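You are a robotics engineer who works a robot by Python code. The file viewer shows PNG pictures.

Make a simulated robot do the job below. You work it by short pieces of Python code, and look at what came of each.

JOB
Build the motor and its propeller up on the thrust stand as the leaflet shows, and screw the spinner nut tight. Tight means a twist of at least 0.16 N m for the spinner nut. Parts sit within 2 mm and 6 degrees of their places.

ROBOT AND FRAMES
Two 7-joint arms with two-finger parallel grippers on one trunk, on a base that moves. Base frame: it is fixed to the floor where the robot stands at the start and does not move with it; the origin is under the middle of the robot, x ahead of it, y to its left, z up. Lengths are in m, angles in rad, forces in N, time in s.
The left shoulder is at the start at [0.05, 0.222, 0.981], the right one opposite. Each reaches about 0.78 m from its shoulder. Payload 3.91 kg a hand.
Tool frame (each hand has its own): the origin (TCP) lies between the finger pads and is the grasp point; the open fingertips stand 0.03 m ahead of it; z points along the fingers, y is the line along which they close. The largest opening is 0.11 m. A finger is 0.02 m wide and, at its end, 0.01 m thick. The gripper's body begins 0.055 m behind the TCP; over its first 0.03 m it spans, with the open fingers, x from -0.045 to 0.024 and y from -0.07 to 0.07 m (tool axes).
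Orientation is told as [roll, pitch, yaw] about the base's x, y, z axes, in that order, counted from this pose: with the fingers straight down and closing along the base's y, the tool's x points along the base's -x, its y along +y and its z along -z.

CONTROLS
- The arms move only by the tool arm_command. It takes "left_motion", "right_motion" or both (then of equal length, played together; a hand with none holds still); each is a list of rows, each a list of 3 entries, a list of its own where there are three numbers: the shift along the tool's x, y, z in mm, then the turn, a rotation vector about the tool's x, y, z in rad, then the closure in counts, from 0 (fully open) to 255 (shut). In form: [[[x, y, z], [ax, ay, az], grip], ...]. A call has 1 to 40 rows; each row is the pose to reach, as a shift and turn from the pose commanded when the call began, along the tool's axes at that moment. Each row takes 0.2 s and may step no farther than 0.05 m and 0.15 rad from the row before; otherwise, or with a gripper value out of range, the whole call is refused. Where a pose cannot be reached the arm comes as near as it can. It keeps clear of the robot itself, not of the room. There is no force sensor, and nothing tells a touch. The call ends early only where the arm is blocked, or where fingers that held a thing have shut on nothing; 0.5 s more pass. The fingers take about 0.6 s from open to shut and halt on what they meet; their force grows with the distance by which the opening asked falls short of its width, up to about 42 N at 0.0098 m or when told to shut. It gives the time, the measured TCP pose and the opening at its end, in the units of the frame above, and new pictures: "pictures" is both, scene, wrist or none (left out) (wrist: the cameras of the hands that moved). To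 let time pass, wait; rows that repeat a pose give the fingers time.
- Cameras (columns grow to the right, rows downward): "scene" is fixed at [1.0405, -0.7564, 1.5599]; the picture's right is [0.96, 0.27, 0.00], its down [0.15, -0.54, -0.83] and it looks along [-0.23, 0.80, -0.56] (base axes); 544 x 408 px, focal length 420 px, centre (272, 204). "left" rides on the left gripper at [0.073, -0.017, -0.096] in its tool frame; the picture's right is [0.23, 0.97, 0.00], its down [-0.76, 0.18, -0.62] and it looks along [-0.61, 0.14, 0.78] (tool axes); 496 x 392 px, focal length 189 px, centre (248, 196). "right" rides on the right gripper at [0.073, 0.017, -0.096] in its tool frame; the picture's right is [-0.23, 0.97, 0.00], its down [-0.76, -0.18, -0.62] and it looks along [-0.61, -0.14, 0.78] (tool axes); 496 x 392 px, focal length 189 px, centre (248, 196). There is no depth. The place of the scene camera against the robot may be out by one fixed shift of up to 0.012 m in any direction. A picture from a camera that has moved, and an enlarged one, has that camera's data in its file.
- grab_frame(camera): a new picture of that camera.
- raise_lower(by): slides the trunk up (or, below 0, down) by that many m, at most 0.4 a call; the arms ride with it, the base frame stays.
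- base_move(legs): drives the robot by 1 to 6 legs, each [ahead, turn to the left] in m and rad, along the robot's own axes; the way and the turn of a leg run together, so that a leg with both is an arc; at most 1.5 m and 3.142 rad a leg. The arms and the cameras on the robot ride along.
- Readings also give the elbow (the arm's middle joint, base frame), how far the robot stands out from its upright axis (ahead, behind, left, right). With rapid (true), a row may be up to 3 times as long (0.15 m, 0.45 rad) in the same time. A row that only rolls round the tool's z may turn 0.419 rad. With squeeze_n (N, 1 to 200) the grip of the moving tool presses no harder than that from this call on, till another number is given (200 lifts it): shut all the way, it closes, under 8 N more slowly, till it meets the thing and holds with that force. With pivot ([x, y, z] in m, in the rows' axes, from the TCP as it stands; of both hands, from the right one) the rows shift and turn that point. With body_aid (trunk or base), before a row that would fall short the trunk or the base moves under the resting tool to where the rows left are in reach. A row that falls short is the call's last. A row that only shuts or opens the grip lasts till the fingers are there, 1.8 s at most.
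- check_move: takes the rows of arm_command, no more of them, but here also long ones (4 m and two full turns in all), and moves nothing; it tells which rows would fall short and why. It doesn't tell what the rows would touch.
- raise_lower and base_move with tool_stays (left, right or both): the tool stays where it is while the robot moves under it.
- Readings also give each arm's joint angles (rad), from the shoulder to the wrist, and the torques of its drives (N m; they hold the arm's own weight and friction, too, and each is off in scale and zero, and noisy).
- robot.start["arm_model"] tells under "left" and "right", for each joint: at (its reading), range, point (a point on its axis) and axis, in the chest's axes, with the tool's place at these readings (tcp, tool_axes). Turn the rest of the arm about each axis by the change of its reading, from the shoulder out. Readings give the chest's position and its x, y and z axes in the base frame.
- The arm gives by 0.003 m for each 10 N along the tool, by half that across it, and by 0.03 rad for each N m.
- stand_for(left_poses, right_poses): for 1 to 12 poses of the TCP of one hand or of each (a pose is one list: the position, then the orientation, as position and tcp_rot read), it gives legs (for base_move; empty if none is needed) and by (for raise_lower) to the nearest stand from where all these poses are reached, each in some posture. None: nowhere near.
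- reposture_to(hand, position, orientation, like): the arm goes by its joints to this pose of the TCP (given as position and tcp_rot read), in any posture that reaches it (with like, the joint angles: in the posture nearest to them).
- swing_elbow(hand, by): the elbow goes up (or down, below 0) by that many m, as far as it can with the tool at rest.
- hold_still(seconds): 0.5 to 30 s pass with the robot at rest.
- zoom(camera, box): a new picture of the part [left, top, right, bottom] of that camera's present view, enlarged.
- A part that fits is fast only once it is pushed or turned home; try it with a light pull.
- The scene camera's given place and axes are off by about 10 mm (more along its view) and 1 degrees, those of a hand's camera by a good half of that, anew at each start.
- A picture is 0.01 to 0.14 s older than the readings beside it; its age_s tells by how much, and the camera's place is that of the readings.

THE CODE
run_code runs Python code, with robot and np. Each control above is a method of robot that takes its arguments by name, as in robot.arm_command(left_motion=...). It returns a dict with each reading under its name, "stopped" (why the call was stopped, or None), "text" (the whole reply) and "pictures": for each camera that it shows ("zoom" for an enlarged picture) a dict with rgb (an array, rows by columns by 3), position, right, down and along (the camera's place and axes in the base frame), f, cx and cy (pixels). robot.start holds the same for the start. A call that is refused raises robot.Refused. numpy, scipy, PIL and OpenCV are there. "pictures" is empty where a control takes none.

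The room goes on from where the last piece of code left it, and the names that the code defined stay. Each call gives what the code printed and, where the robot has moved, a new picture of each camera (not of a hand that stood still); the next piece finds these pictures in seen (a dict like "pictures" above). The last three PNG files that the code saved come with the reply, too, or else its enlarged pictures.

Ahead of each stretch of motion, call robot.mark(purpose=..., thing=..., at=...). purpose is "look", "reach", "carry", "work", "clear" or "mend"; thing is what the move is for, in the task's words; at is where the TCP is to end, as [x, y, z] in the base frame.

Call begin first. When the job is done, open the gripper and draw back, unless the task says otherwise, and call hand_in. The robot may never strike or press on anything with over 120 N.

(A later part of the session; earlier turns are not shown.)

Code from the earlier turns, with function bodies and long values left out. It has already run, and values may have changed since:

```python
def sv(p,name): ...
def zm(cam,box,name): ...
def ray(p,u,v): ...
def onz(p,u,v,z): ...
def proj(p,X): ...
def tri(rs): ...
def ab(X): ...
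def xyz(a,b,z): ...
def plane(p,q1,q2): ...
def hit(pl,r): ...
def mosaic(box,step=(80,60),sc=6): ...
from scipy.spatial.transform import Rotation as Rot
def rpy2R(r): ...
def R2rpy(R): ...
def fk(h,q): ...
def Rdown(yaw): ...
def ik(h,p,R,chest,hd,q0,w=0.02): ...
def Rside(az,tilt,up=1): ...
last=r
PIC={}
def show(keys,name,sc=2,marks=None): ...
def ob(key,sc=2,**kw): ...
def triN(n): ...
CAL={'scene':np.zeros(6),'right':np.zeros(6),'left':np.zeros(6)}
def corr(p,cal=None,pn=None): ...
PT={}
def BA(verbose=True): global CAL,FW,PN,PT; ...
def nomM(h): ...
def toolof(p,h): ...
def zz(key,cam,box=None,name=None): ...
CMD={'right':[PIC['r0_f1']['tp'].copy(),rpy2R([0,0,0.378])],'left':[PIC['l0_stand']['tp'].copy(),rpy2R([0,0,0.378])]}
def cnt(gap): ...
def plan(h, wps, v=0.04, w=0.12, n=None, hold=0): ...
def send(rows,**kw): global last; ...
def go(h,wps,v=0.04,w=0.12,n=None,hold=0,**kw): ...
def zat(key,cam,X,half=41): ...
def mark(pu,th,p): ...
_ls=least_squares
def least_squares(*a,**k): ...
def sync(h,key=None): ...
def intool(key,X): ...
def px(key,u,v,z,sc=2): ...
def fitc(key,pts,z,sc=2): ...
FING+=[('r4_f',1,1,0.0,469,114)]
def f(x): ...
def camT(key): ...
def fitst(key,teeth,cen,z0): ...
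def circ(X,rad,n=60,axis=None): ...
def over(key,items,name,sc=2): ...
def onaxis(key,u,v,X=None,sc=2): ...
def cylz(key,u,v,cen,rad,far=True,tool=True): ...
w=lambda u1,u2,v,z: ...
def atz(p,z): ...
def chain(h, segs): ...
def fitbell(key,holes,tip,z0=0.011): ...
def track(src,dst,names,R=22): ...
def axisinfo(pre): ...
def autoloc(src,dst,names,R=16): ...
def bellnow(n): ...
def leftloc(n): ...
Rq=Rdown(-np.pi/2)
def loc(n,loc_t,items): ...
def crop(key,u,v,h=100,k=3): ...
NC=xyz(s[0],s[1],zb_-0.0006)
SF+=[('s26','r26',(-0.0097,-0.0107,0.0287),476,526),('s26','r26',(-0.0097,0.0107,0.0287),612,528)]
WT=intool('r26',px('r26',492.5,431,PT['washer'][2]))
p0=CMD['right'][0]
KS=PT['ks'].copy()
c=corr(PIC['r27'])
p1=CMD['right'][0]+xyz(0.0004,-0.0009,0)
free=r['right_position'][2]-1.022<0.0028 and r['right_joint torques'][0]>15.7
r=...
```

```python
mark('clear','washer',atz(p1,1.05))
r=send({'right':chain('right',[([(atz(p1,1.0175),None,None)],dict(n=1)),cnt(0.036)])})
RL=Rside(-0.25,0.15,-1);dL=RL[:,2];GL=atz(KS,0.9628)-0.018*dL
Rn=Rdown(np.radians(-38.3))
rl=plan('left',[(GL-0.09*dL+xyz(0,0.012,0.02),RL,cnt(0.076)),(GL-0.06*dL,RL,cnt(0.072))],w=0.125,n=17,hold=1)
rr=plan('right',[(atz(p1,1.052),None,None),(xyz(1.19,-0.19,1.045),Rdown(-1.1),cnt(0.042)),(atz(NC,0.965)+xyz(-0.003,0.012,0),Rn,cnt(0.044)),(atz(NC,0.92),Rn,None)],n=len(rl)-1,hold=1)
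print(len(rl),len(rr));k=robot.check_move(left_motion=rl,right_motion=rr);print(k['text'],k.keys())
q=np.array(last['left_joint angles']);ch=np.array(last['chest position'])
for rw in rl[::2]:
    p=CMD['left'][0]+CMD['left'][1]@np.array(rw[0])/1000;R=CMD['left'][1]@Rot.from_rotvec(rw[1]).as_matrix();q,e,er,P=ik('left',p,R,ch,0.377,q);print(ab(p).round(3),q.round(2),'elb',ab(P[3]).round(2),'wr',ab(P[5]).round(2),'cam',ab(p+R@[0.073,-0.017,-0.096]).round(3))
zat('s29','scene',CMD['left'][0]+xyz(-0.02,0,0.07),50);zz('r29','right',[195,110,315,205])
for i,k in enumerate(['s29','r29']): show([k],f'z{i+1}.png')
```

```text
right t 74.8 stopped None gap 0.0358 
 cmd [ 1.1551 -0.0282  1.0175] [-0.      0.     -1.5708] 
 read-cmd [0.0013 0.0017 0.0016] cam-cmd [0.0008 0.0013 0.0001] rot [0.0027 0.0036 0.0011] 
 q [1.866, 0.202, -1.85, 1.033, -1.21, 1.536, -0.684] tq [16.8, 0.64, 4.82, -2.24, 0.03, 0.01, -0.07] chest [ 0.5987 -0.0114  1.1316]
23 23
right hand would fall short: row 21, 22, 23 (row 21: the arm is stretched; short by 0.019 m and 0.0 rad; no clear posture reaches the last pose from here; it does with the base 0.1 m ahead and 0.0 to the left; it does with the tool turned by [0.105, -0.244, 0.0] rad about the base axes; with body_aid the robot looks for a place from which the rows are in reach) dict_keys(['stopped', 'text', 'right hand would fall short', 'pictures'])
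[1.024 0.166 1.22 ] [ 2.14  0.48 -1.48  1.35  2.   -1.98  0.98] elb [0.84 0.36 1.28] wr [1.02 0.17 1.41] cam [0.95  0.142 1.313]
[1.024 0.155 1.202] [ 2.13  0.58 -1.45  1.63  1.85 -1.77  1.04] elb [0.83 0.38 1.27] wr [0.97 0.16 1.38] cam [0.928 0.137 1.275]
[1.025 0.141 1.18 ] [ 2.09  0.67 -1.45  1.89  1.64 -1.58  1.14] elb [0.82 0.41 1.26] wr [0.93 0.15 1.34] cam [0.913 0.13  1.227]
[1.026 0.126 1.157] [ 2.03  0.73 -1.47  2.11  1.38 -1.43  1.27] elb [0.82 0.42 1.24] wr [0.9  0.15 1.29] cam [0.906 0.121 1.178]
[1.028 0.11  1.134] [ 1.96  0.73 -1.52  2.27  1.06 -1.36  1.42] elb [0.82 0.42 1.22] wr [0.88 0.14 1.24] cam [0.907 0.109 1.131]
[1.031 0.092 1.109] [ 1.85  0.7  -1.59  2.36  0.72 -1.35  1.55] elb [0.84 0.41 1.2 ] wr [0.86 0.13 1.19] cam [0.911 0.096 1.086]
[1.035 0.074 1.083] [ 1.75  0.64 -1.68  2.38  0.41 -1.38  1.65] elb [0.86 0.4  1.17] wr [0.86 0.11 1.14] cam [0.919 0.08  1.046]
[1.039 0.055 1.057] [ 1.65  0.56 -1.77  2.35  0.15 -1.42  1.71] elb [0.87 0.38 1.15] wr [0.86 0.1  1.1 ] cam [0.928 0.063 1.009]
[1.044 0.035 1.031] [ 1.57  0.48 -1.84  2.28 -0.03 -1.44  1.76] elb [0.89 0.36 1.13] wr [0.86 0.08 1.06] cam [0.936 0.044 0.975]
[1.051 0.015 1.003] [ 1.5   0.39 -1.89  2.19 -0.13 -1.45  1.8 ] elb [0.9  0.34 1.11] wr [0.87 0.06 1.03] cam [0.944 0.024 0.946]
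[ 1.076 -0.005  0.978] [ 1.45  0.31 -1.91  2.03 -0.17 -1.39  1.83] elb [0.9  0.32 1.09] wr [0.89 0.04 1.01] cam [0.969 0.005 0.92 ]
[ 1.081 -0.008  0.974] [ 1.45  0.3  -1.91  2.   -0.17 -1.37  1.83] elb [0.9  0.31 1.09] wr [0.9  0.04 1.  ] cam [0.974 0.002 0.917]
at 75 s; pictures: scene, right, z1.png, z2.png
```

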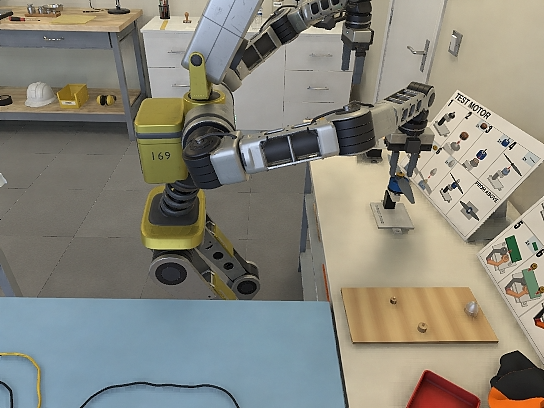

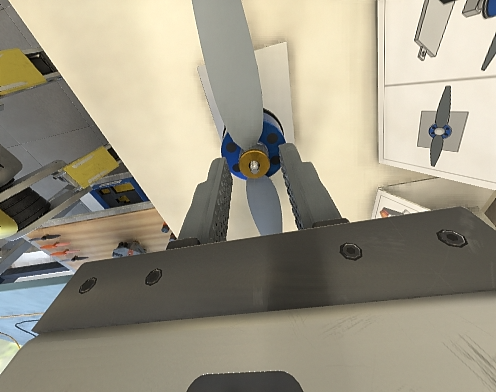

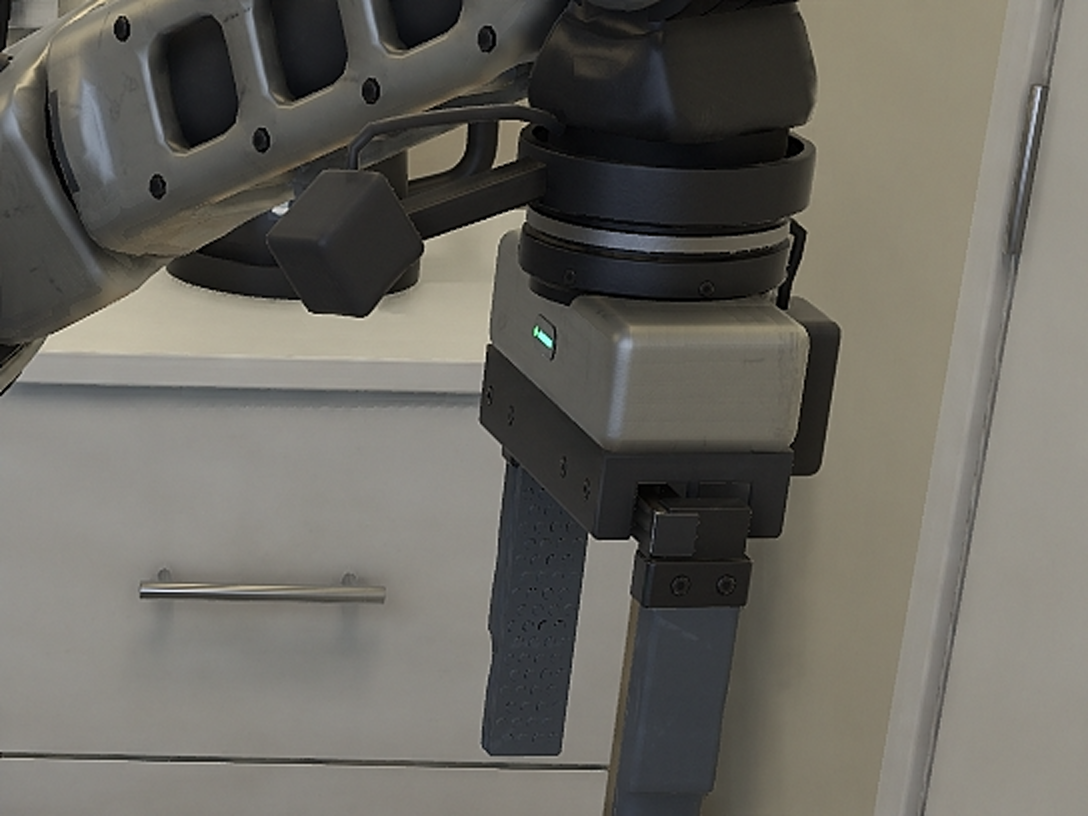

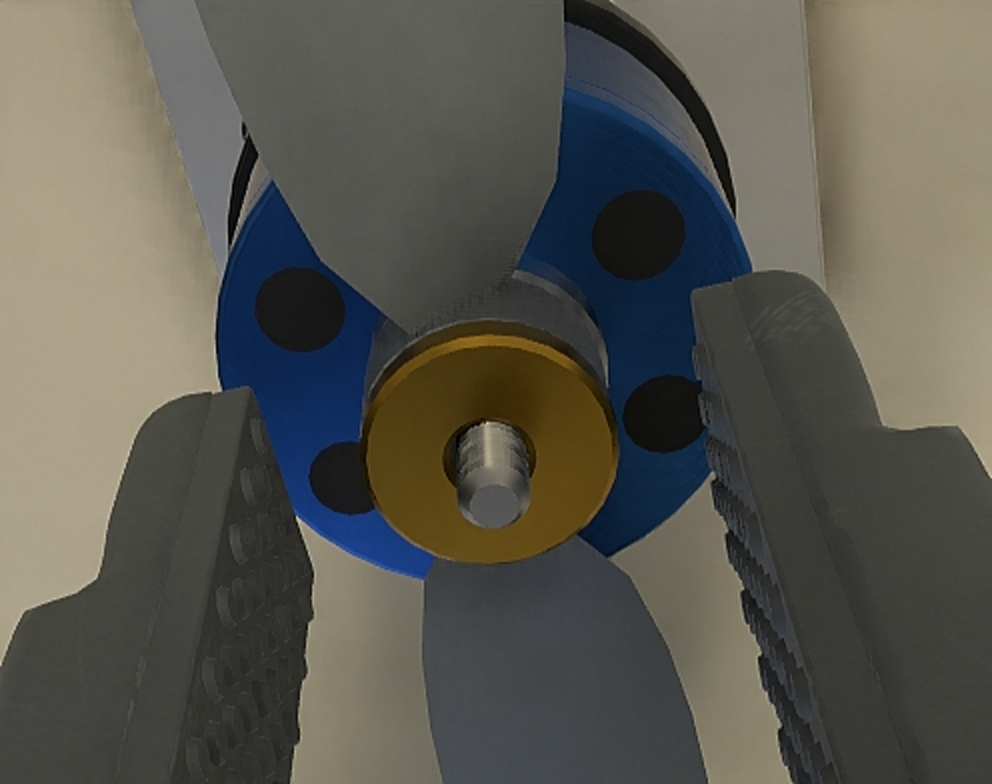

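```python
zz('r29_b','right',[0,40,190,260]);zz('l29_f','left');zz('s29_b','scene',[130,190,340,330])
for i,k in enumerate(['r29_b','l29_f','s29_b']): show([k],f'z{i+1}.png')
```

```text
at 75 s; pictures: z1.png, z2.png, z3.png
```

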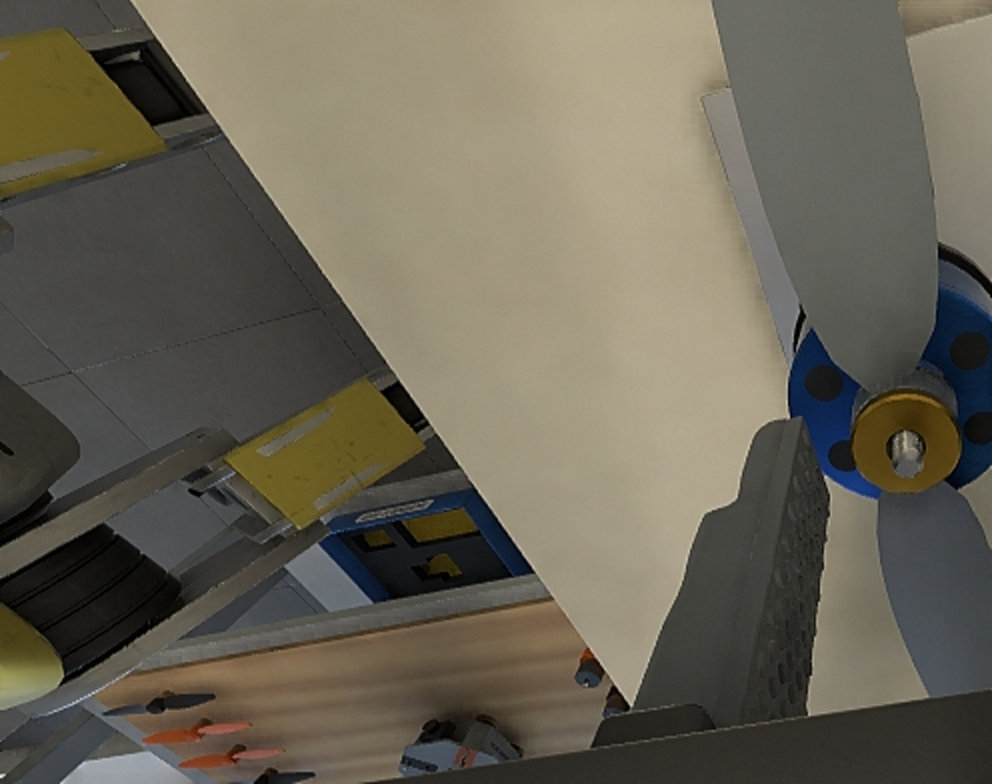

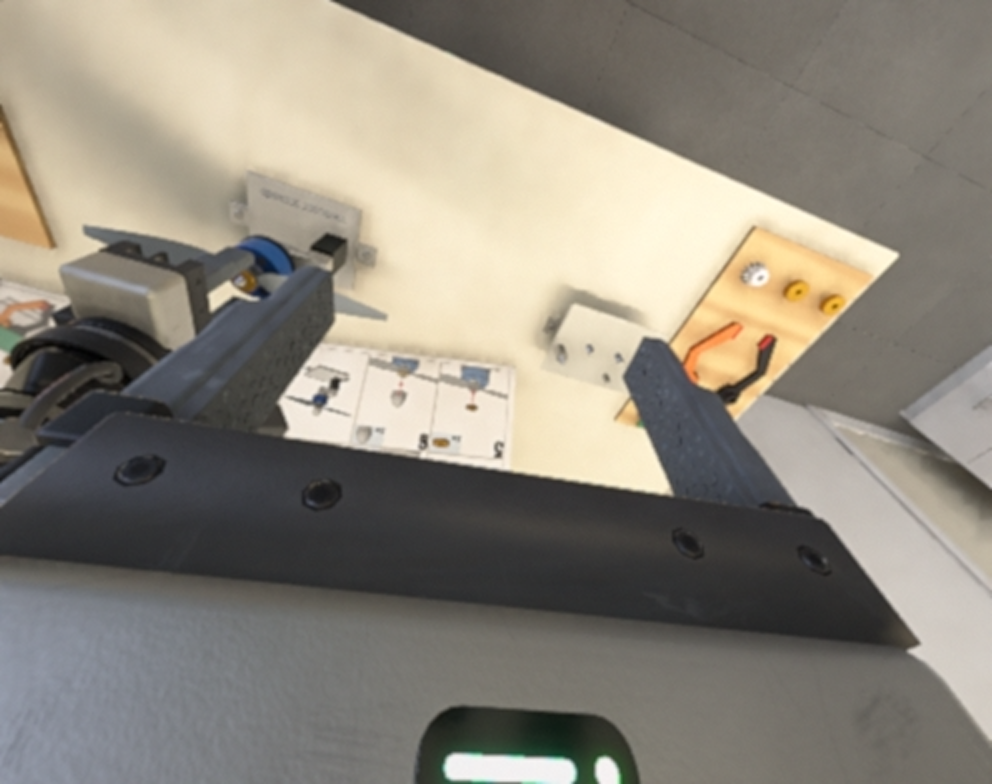

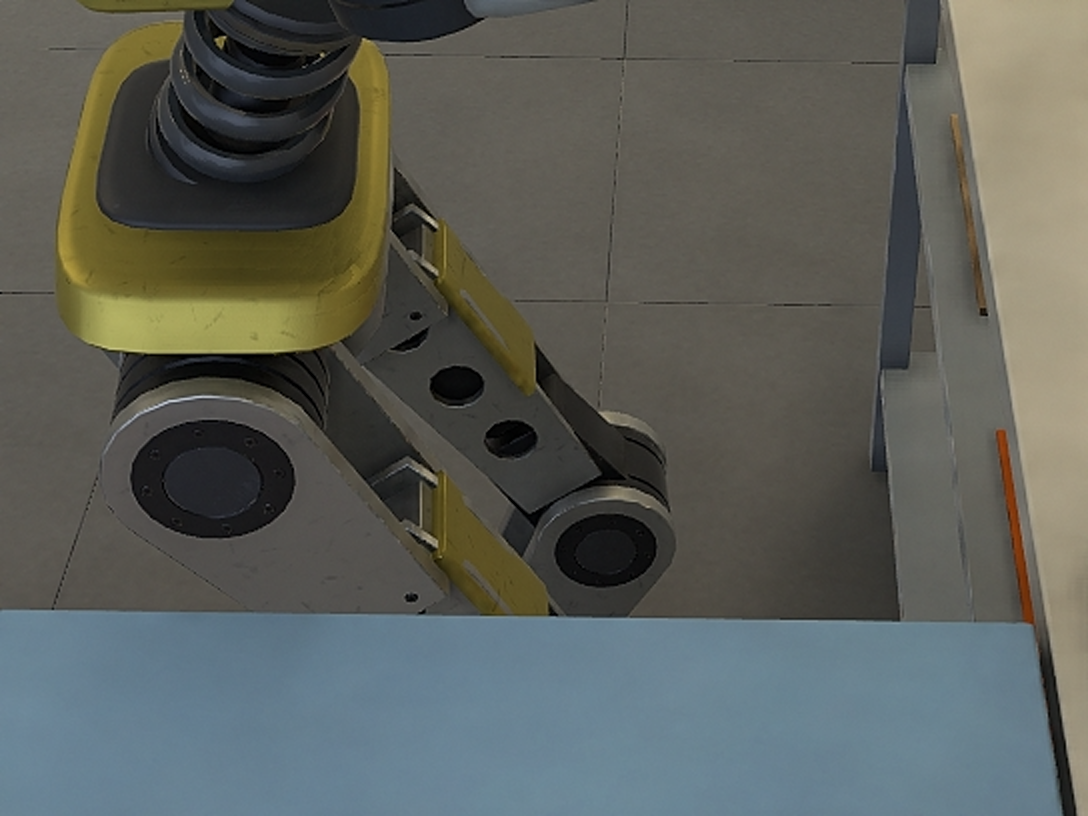

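```python
mark('reach','spinner nut',atz(NC,0.89))
r=go('right',[(atz(p1,1.052),None,None),(xyz(1.168,-0.19,1.045),Rdown(-1.1),cnt(0.042)),(xyz(1.19,-0.388,0.955),Rn,cnt(0.044))])
b0=np.array(r['robot x, y, heading']);ch0=np.array(r['chest position'])
r=robot.base_move(legs=[[0.05,0.0]]);last=r;print(r['text'])
b1=np.array(r['robot x, y, heading']);ch1=np.array(r['chest position']);print(b1-b0,ch1-ch0)
db=np.r_[((b1-b0)[:2]+(ch1-ch0)[:2])/2,0]
for h in CMD:
    CMD[h][0]=CMD[h][0]+db;p=zz(h[0]+'_now',h);print(h,ab(CMD[h][0]),ab(r[h+'_position']-CMD[h][0]),ab(p['tp']-CMD[h][0]),ab(Rot.from_matrix(p['tR']@CMD[h][1].T).as_rotvec()))
zat('r30','right',NC+[0,0,0.01],45);show(['r30'],'z1.png')
```

```text
right t 78.1 stopped None gap 0.0448 
 cmd [ 1.19  -0.388  0.955] [ 0.      0.     -0.6685] 
 read-cmd [0.0024 0.0015 0.0001] cam-cmd [ 0.001   0.0017 -0.002 ] rot [-0.0044  0.0033  0.0035] 
 q [1.728, 0.834, -1.85, 0.911, -1.391, 1.511, -2.314] tq [15.5, -1.06, 4.28, -1.07, -0.04, -0.01, -0.07] chest [ 0.5988 -0.0114  1.1318]
clock: 79.2
left_position: [0.9875, 0.4562, 1.2208]
left_tcp_rot: [-0.002, -0.001, 0.377]
left_finger_gap: 0.1099
left_joint angles: [2.143, 0.456, -1.487, 1.304, 2.012, -2.009, 0.972]
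left_joint torques: [12.37, -0.78, 5.38, -0.81, 0.08, -0.09, -0.03]
left_elbow: [0.7653, 0.5871, 1.28]
right_position: [1.2972, -0.0305, 0.9538]
right_tcp_rot: [-0.005, -0.001, -0.395]
right_finger_gap: 0.0448
right_joint angles: [1.73, 0.836, -1.852, 0.916, -1.391, 1.511, -2.311]
right_joint torques: [15.24, -1.25, 4.64, -1.39, 0.07, 0.08, -0.13]
right_elbow: [1.0277, -0.1343, 1.1568]
trunk travel left (down, up): [-0.373, 0.11]
robot x, y, heading: [0.6275, 0.1667, 0.374]
stands out: [0.606, 0.293, 0.401, 0.496]
chest position: [0.6258, 0.1696, 1.1308]
chest axes: [[0.9295, 0.3688, -0.0005], [-0.3688, 0.9295, 0.0], [0.0005, 0.0002, 1.0]]
[ 0.046   0.0133 -0.003 ] [ 0.0463  0.0182 -0.001 ]
right [ 1.2387 -0.3853  0.955 ] [ 0.0017  0.0044 -0.0012] [ 0.0009  0.0047 -0.0015] [-0.0049  0.0028  0.0025]
left [1.0729 0.1701 1.2226] [ 0.0013  0.0013 -0.0018] [ 0.0004  0.0011 -0.0004] [-0.0005  0.      0.0008]
at 79 s; pictures: scene, right, left, z1.png
```

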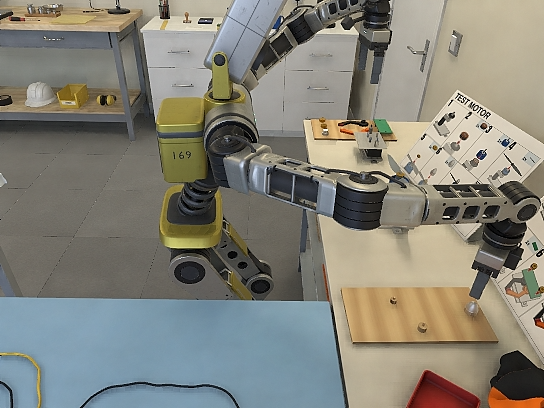

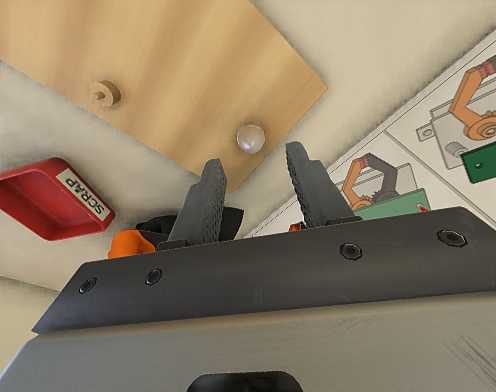

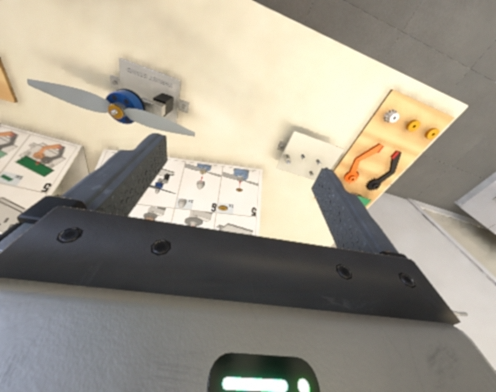

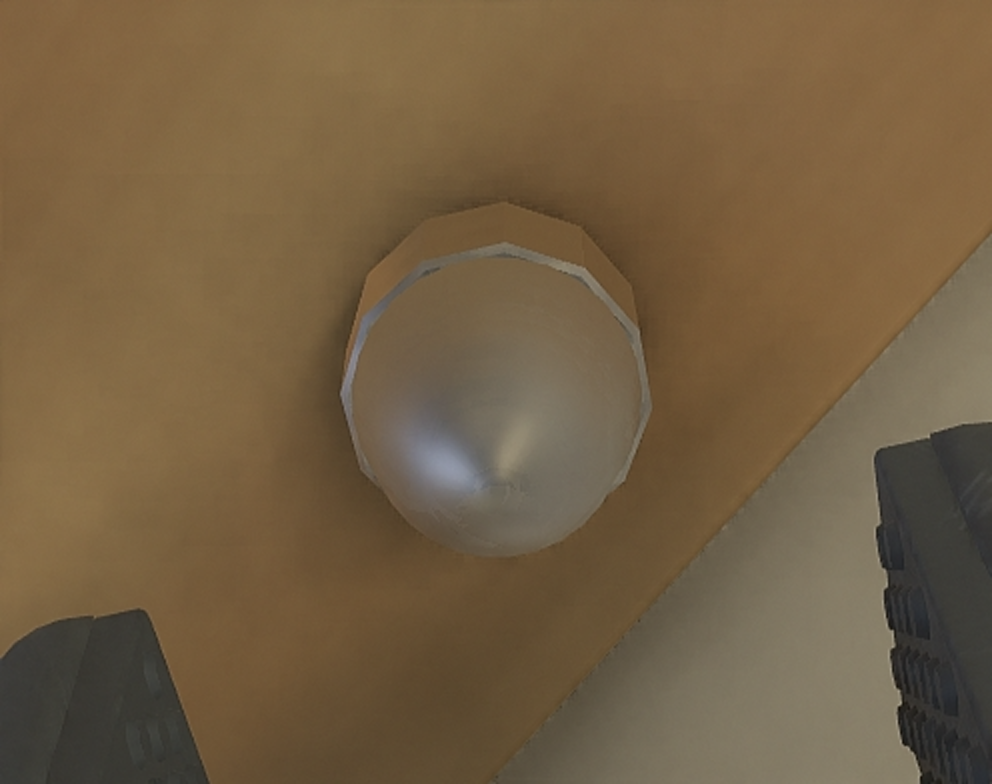

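```python
for h in CMD: CMD[h][0]=CMD[h][0]+np.array([0.00015,0.00245,0])
def fitnut(key,V,z0,rad=None,zfix=None):
    c=camT(key)
    def f(x):
        r=[]
        for (i,lv),(u,v) in V.items():
            an=x[3]+i*np.pi/6;r.append(proj(c,x[:3]+np.array([x[4]*np.cos(an),x[4]*np.sin(an),lv*x[5]]))-((u+.5)/2,(v+.5)/2))
        if rad: r.append([(x[4]-rad)*1e5])
        if zfix is not None: r.append([(x[2]-zfix)*1e5])
        r.append([(x[5]-0.0115)*10]);return np.concatenate(r)
    s=_ls(f,[0,0,z0,0.26,0.0132,0.0115],x_scale=[.001,.001,.001,.05,.001,.001]);return s.x,np.abs(s.fun).max()
V30={(0,0):(505,243),(1,0):(586,268),(2,0):(640,331),(3,0):(652,410),(4,0):(625,481),(-4,0):(361,468),(-3,0):(340,394),(-2,0):(363,319),(-1,0):(424,263),(0,1):(504,201),(1,1):(581,226),(2,1):(632,286),(-1,1):(427,219),(-2,1):(368,273)}
t=intool('r30',NC+[0,0,0.0115]);print(t,fitnut('r30',V30,t[2],zfix=t[2]))
zz('l30_f1','left',[105,120,187,185]);zz('l30_f2','left',[295,158,377,223]);zz('l30_s','left',[100,50,200,129]);zz('r30_c','right',[285,55,367,120])
show(['l30_f1','l30_f2'],'z1.png',sc=2);show(['l30_s'],'z2.png');show(['r30_c'],'z3.png')
```

```text
[-0.0039 -0.0023  0.084 ] (array([-0.0041, -0.0026,  0.084 ,  0.276 ,  0.0135,  0.0112]), np.float64(0.8414002068165018))
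at 79 s; pictures: z1.png, z2.png, z3.png
```

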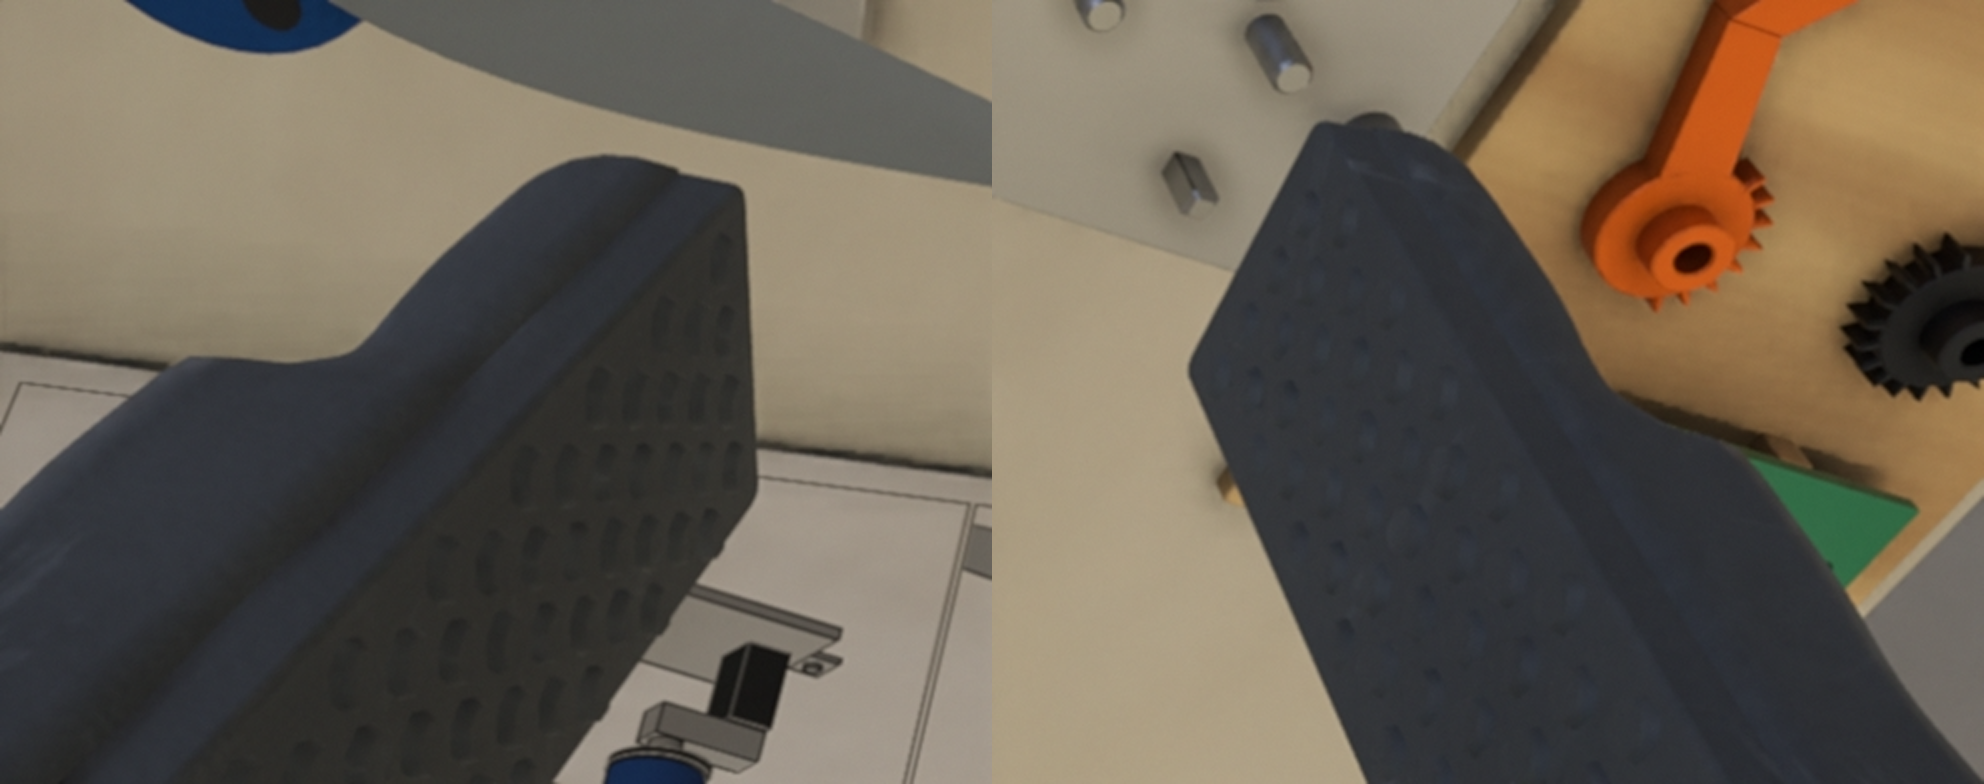

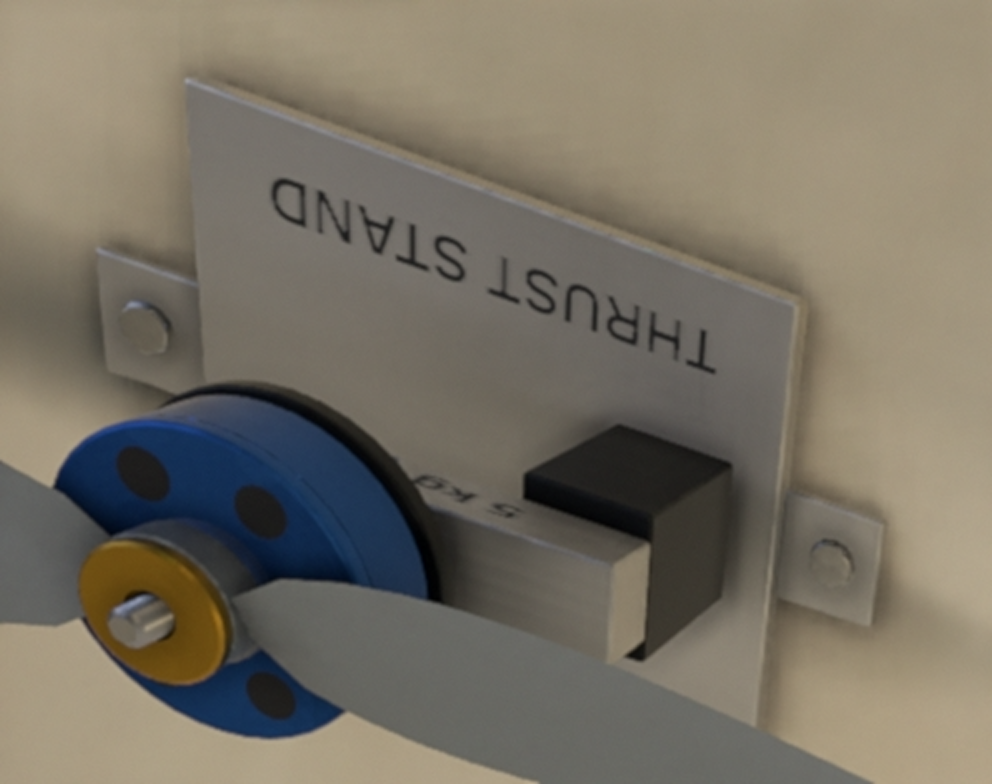

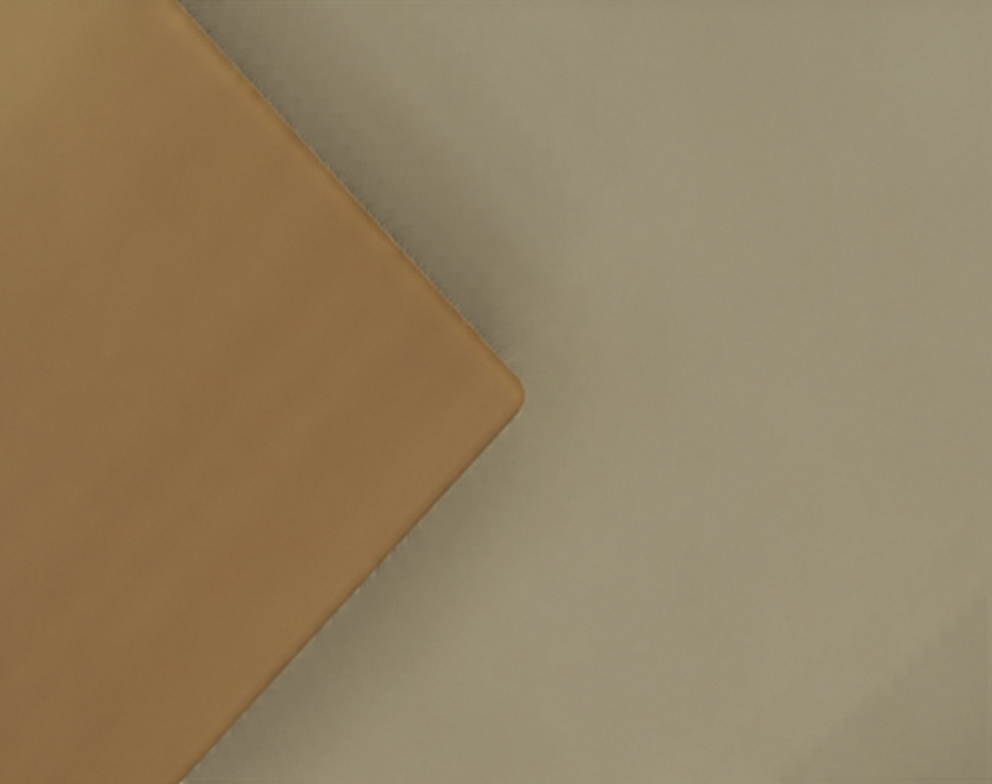

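```python
FING+=[('l30_f1',1,-1,0.11,743,186),('l30_f1',-1,-1,0.11,759,494),('l30_f2',1,1,0.11,1318-992,119),('l30_f2',-1,1,0.11,1186-992,370)]
ob('l30_s',c_nr=(186,80),c_nl=(799,304),bolt_r=(143,329),bolt_l=(830,565),col_b=(619,423),ks=(128,627),k1=(143,474),k2=(260,512),k4=(271,696))
BA(False);print(CAL,FW);KS=PT['ks'].copy()
c=corr(PIC['r30']);t=intool('r30',NC+[0,0,0.0115]);x,e=fitnut('r30',V30,t[2],zfix=t[2]);NC2=c['tp']+c['tR']@x[:3];print(ab(NC2),ab(NC))
Rn=Rdown(np.radians(-38.3)-0.012)
r=go('right',[(atz(NC2,0.925)-xyz(0.001,0.001,0),Rn,None),(atz(NC2,0.8892)-xyz(0.001,0.001,0),Rn,cnt(0.037))],v=0.018,hold=1)
zz('r31','right',[205,125,305,204]);zat('s31','scene',NC+[0,0,0.02],40)
for i,k in enumerate(['r31','s31']): show([k],f'z{i+1}.png')
```

```text
{'scene': array([-0.0071,  0.0077, -0.0001, -0.0044, -0.023 , -0.0063]), 'right': array([-0.0082, -0.0066,  0.0049, -0.0005,  0.0037, -0.0015]), 'left': array([-0.0071,  0.0051,  0.0026,  0.008 ,  0.0058,  0.0132])} [-0.0003 -0.0017]
[ 1.241  -0.3856  0.8695] [ 1.241  -0.3854  0.858 ]
right t 80.7 stopped None gap 0.0385 
 cmd [ 1.24   -0.3866  0.8892] [ 0.      0.     -0.6805] 
 read-cmd [-0.001   0.0017  0.0006] cam-cmd [ 0.0007  0.0025 -0.0009] rot [-0.0052  0.0052  0.0007] 
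 q [1.593, 0.826, -1.848, 0.883, -1.395, 1.384, -2.318] tq [14.55, -0.42, 4.25, -0.4, 0.13, -0.02, -0.06] chest [ 0.648  -0.0064  1.1308]
at 81 s; pictures: scene, right, z1.png, z2.png
```

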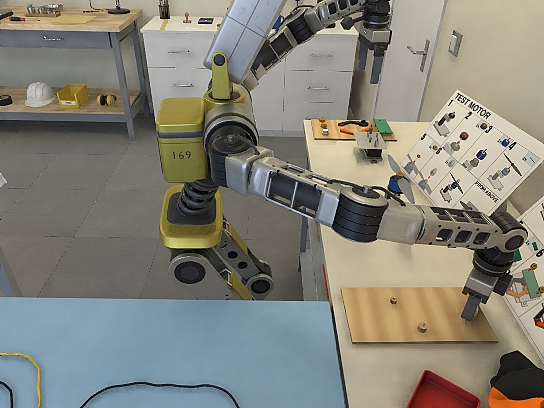

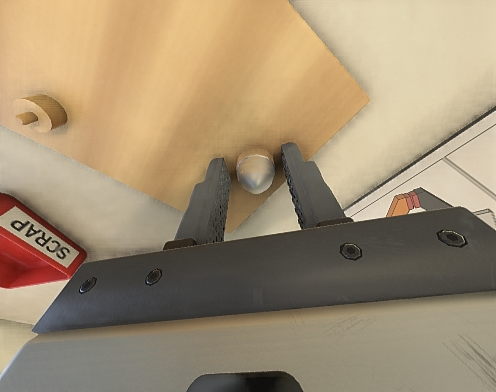

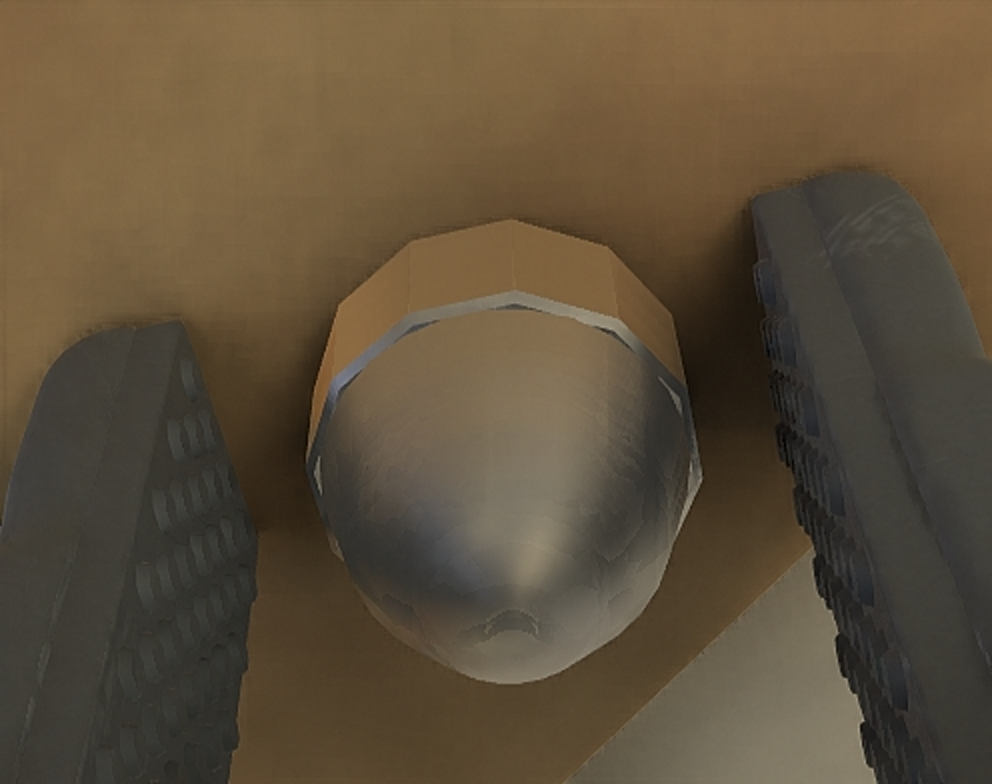

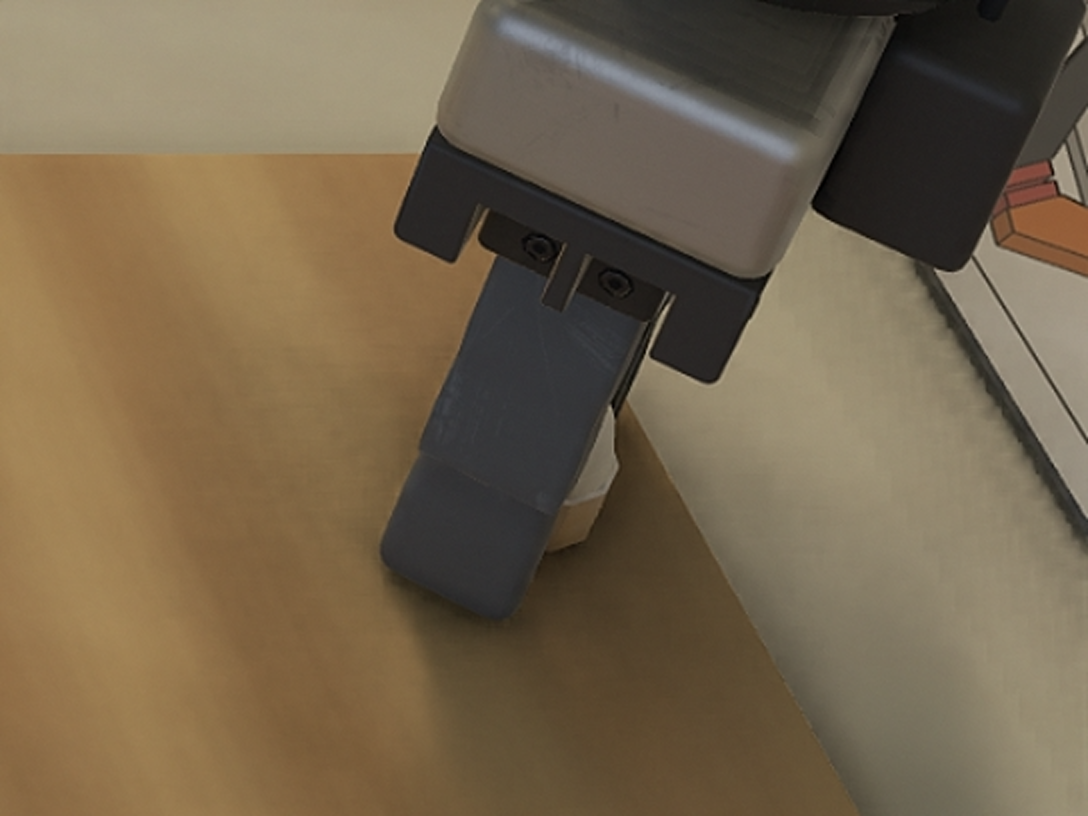

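```python
V31={(0,0):(515,290),(1,0):(618,318),(2,0):(686,390),(3,0):(703,478),(-4,0):(330,546),(-3,0):(306,466),(-2,0):(331,377),(-1,0):(409,313),(0,1):(512,219),(1,1):(608,245),(2,1):(672,314),(-1,1):(411,241),(-2,1):(339,303)}
t=intool('r31',NC+[0,0,0.0115]);print(t,fitnut('r31',V31,t[2],zfix=t[2]),fitnut('r31',V31,t[2],rad=x[4]),x[4])
```

```text
[-0.001  -0.0006  0.0188] (array([-0.0018,  0.0003,  0.0188,  0.265 ,  0.0135,  0.0108]), np.float64(1.5974788429722366)) (array([-0.0019,  0.0003,  0.0191,  0.265 ,  0.0135,  0.0108]), np.float64(1.597477962976427)) 0.013512953785010565
at 81 s; pictures: none, as the robot has not moved
```

```python
r=send({'right':chain('right',[([(CMD['right'][0]+Rn@np.array([-0.0018,0.0003,-0.0003]),None,cnt(0.032))],dict(n=2)),255])})
zz('r32','right',[205,125,305,204]);zat('s32','scene',NC+[0,0,0.02],40)
for i,k in enumerate(['r32','s32']): show([k],f'z{i+1}.png')
```

```text
right t 82.1 stopped None gap 0.0251 
 cmd [ 1.2416 -0.3875  0.8895] [ 0.      0.     -0.6805] 
 read-cmd [ 0.0013  0.0013 -0.0003] cam-cmd [0.0008 0.0013 0.    ] rot [-0.0044  0.0069 -0.0002] 
 q [1.59, 0.812, -1.847, 0.853, -1.391, 1.389, -2.335] tq [14.89, -0.55, 4.0, -0.81, 0.07, 0.01, -0.06] chest [ 0.6481 -0.0064  1.1308]
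at 82 s; pictures: scene, right, z1.png, z2.png
```

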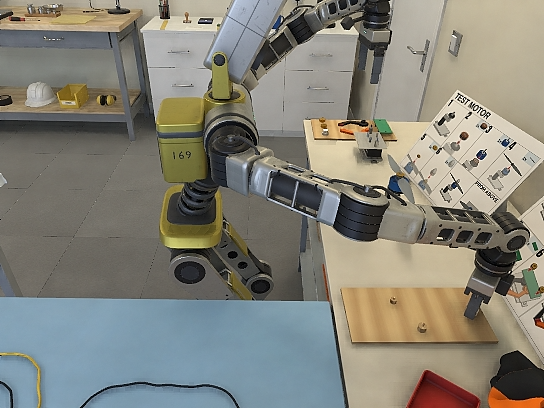

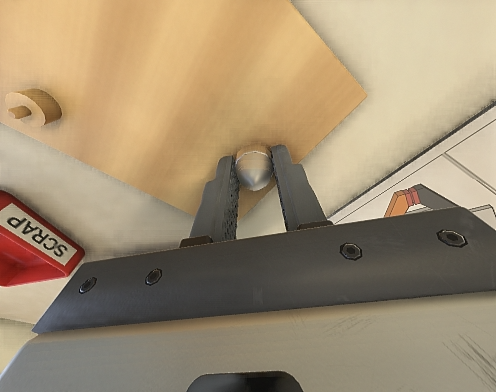

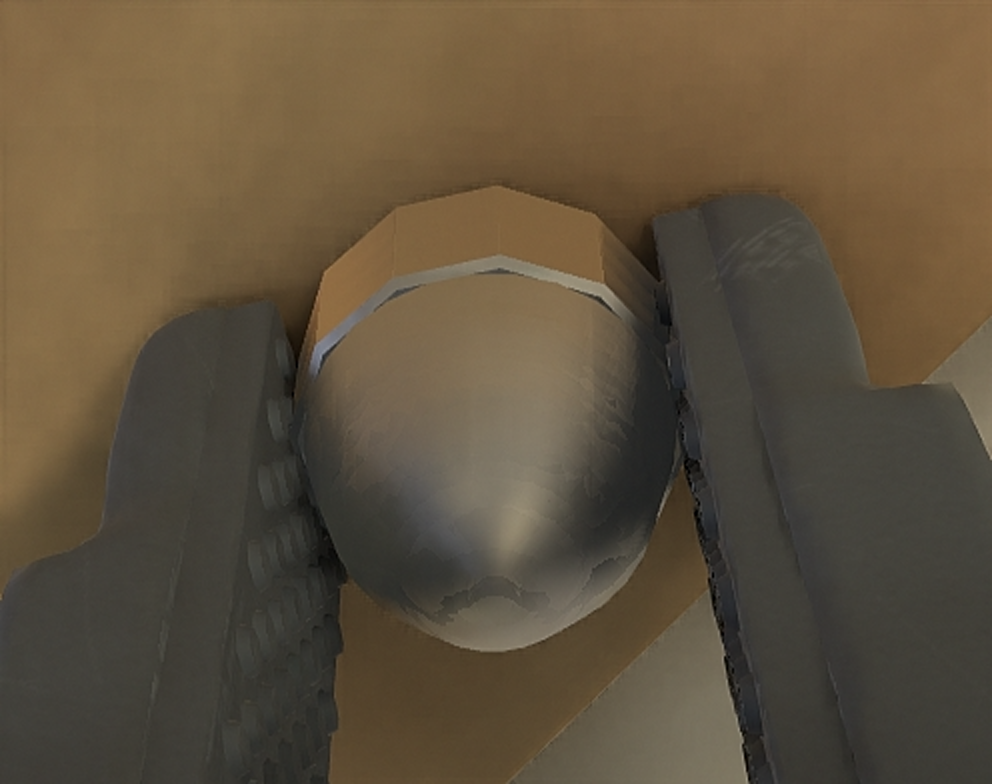

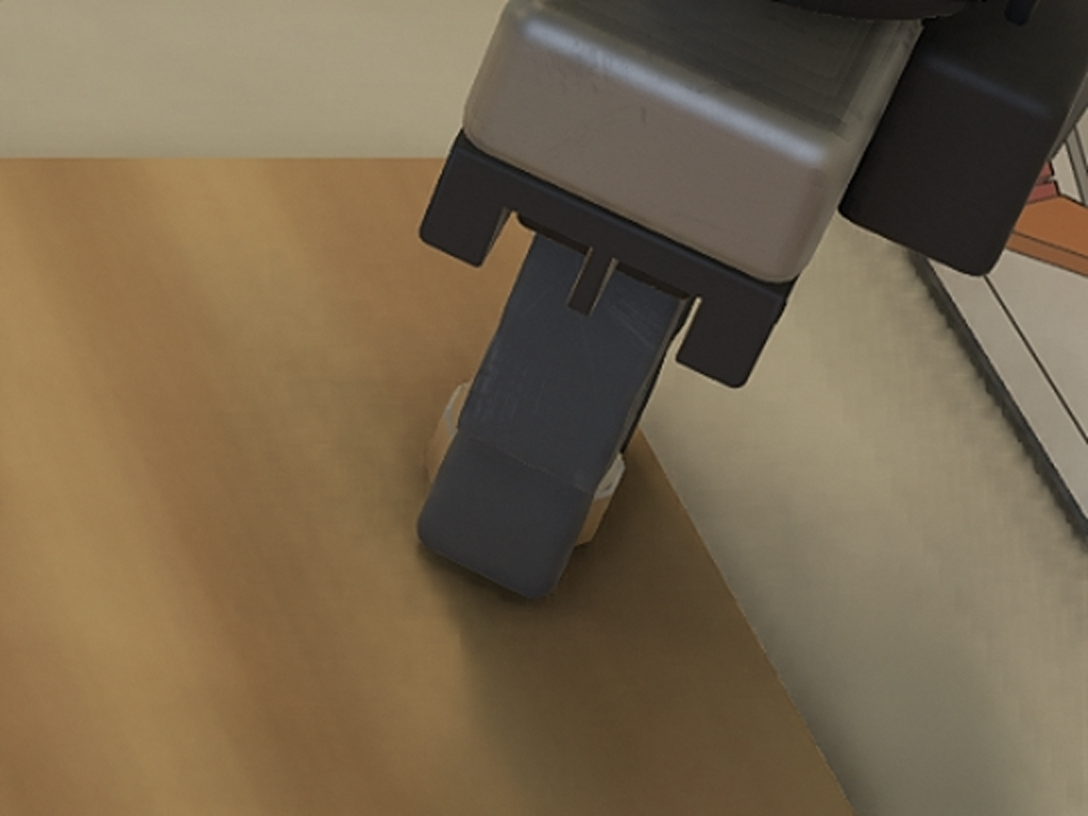

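```python
V32={(0,0):(499,255),(1,0):(603,282),(-2,0):(314,345),(-1,0):(393,277),(0,1):(497,185),(1,1):(594,212),(-1,1):(395,208),(-2,1):(323,271)}
NT,e=fitnut('r32',V32,0.019,zfix=0.019);print(NT,e)
GL=atz(KS,0.9628)-0.018*dL;Y0=0.7;p0=CMD['right'][0];p1=KS-xyz(0.0008,0.001,0)
rl=plan('left',[(GL-0.088*dL+xyz(0,0.012,0.022),RL,cnt(0.076)),(GL-0.055*dL,RL,cnt(0.072))],w=0.125,n=21,hold=1)
rr=plan('right',[(atz(p0,0.92),None,None),(xyz(1.195,-0.2,1.05),Rdown(0.2),None),(atz(p1,1.075)+xyz(0.004,-0.02,0),Rdown(Y0),None),(atz(p1,1.06),None,None)],v=0.028,n=len(rl)-1,hold=1)
print(len(rl),len(rr));print(robot.check_move(left_motion=rl,right_motion=rr)['text'])
ch=np.array(last['chest position']);Q={h:np.array(last[h+'_joint angles']) for h in CMD}
for i in range(0,len(rl),2):
  for h,rw in (('left',rl[i]),('right',rr[i])):
    p=CMD[h][0]+CMD[h][1]@np.array(rw[0])/1000;R=CMD[h][1]@Rot.from_rotvec(rw[1]).as_matrix();Q[h],e,er,P=ik(h,p,R,ch,0.377,Q[h]);print(h[0],ab(p).round(3),Q[h].round(2),'elb',ab(P[3]).round(2),'wr',ab(P[5]).round(2))
```

```text
[ 0.0007 -0.0001  0.019   0.2597  0.0135  0.0108] 0.875106426342569
23 23
every row is in reach
l [1.073 0.171 1.22 ] [ 2.14  0.48 -1.48  1.35  2.   -1.98  0.98] elb [0.89 0.36 1.28] wr [1.07 0.17 1.41]
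r [ 1.242 -0.387  0.895] [ 1.6   0.82 -1.84  0.87 -1.39  1.4  -2.33] elb [ 0.96 -0.4   1.13] wr [ 1.24 -0.39  1.09]
l [1.068 0.158 1.202] [ 2.13  0.59 -1.45  1.64  1.86 -1.78  1.06] elb [0.88 0.39 1.27] wr [1.01 0.16 1.38]
r [ 1.241 -0.386  0.931] [ 1.67  0.83 -1.84  0.89 -1.4   1.47 -2.33] elb [ 0.95 -0.41  1.15] wr [ 1.24 -0.39  1.12]
l [1.063 0.143 1.181] [ 2.1   0.68 -1.43  1.93  1.66 -1.59  1.18] elb [0.87 0.41 1.26] wr [0.97 0.16 1.34]
r [ 1.237 -0.367  0.964] [ 1.74  0.84 -1.83  0.97 -1.4   1.53 -2.35] elb [ 0.95 -0.41  1.16] wr [ 1.24 -0.37  1.15]
l [1.06  0.127 1.158] [ 2.05  0.73 -1.45  2.16  1.4  -1.45  1.32] elb [0.86 0.42 1.24] wr [0.93 0.15 1.3 ]
r [ 1.228 -0.332  0.993] [ 1.81  0.84 -1.81  1.09 -1.4   1.58 -2.4 ] elb [ 0.95 -0.41  1.18] wr [ 1.23 -0.33  1.18]
l [1.058 0.109 1.135] [ 1.98  0.73 -1.5   2.33  1.08 -1.4   1.48] elb [0.87 0.42 1.23] wr [0.9  0.14 1.24]
r [ 1.216 -0.286  1.018] [ 1.85  0.81 -1.79  1.2  -1.39  1.63 -2.48] elb [ 0.95 -0.4   1.19] wr [ 1.22 -0.29  1.21]
l [1.056 0.091 1.11 ] [ 1.89  0.68 -1.59  2.43  0.74 -1.42  1.62] elb [0.89 0.41 1.21] wr [0.89 0.13 1.19]
r [ 1.204 -0.239  1.038] [ 1.88  0.75 -1.76  1.28 -1.36  1.66 -2.56] elb [ 0.96 -0.39  1.2 ] wr [ 1.2  -0.24  1.23]
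l [1.055 0.073 1.084] [ 1.79  0.6  -1.7   2.47  0.42 -1.48  1.72] elb [0.91 0.4  1.18] wr [0.88 0.11 1.14]
r [ 1.194 -0.196  1.051] [ 1.9   0.69 -1.73  1.32 -1.34  1.68 -2.63] elb [ 0.97 -0.37  1.21] wr [ 1.19 -0.2   1.24]
l [1.054 0.053 1.058] [ 1.69  0.51 -1.81  2.45  0.16 -1.55  1.78] elb [0.93 0.37 1.16] wr [0.87 0.1  1.1 ]
r [ 1.183 -0.153  1.061] [ 1.91  0.61 -1.7   1.34 -1.32  1.69 -2.71] elb [ 0.98 -0.35  1.21] wr [ 1.18 -0.15  1.25]
l [1.054 0.033 1.031] [ 1.61  0.41 -1.9   2.39 -0.02 -1.61  1.83] elb [0.94 0.35 1.14] wr [0.87 0.08 1.06]
r [ 1.173 -0.108  1.07 ] [ 1.91  0.52 -1.68  1.34 -1.3   1.7  -2.79] elb [ 0.99 -0.32  1.22] wr [ 1.17 -0.11  1.26]
l [1.054 0.013 1.003] [ 1.54  0.32 -1.96  2.31 -0.12 -1.65  1.86] elb [0.95 0.32 1.12] wr [0.87 0.06 1.03]
r [ 1.163 -0.065  1.074] [ 1.91  0.41 -1.66  1.32 -1.28  1.7  -2.82] elb [ 0.99 -0.3   1.22] wr [ 1.16 -0.06  1.26]
l [ 1.08  -0.006  0.978] [ 1.5   0.25 -1.99  2.16 -0.16 -1.57  1.89] elb [0.96 0.31 1.1 ] wr [0.9  0.04 1.01]
r [ 1.156 -0.032  1.064] [ 1.89  0.34 -1.66  1.3  -1.29  1.67 -2.78] elb [ 1.   -0.27  1.22] wr [ 1.16 -0.03  1.25]
l [ 1.086 -0.009  0.974] [ 1.49  0.24 -1.99  2.13 -0.16 -1.55  1.89] elb [0.96 0.3  1.1 ] wr [0.9  0.04 1.  ]
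r [ 1.155 -0.028  1.06 ] [ 1.88  0.33 -1.66  1.3  -1.29  1.66 -2.77] elb [ 1.   -0.27  1.22] wr [ 1.15 -0.03  1.25]
at 82 s; pictures: scene
```

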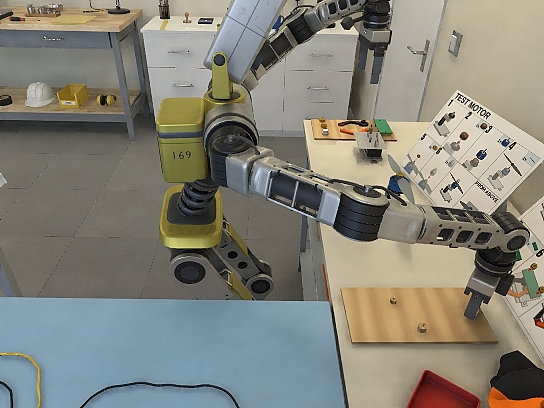

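```python
mark('carry','spinner nut',atz(KS,1.03))
r=send({'left':rl,'right':rr})
zz('l33','left',[150,90,350,248]);zat('s33','scene',KS+xyz(-0.03,0,-0.01),50);zz('r33','right',[150,20,360,186])
for i,k in enumerate(['l33','s33','r33']): show([k],f'z{i+1}.png')
```

```text
left t 87.0 stopped None gap 0.072 
 cmd [ 1.0857 -0.0089  0.9737] [ 0.     -1.4208 -0.25  ] 
 read-cmd [-0.0001 -0.0003 -0.0005] cam-cmd [-0.0014 -0.0002  0.0011] rot [ 0.0006 -0.002   0.0018] 
 q [1.616, 0.175, -2.096, 2.128, -0.082, -1.573, 2.037] tq [11.74, -0.01, 5.77, 2.01, -0.87, -0.44, 0.0] chest [ 0.648  -0.0064  1.1303]
right t 87.0 stopped None gap 0.0251 
 cmd [ 1.1549 -0.0278  1.06  ] [0.  0.  0.7] 
 read-cmd [ 0.0014  0.003  -0.0003] cam-cmd [ 0.0026  0.0032 -0.0009] rot [-0.0032  0.0029 -0.0021] 
 q [1.874, 0.312, -1.649, 1.279, -1.297, 1.674, -2.766] tq [15.34, 0.16, 5.45, -1.27, 0.0, -0.02, -0.07] chest [ 0.648  -0.0064  1.1303]
at 87 s; pictures: scene, right, left, z1.png, z2.png, z3.png
```

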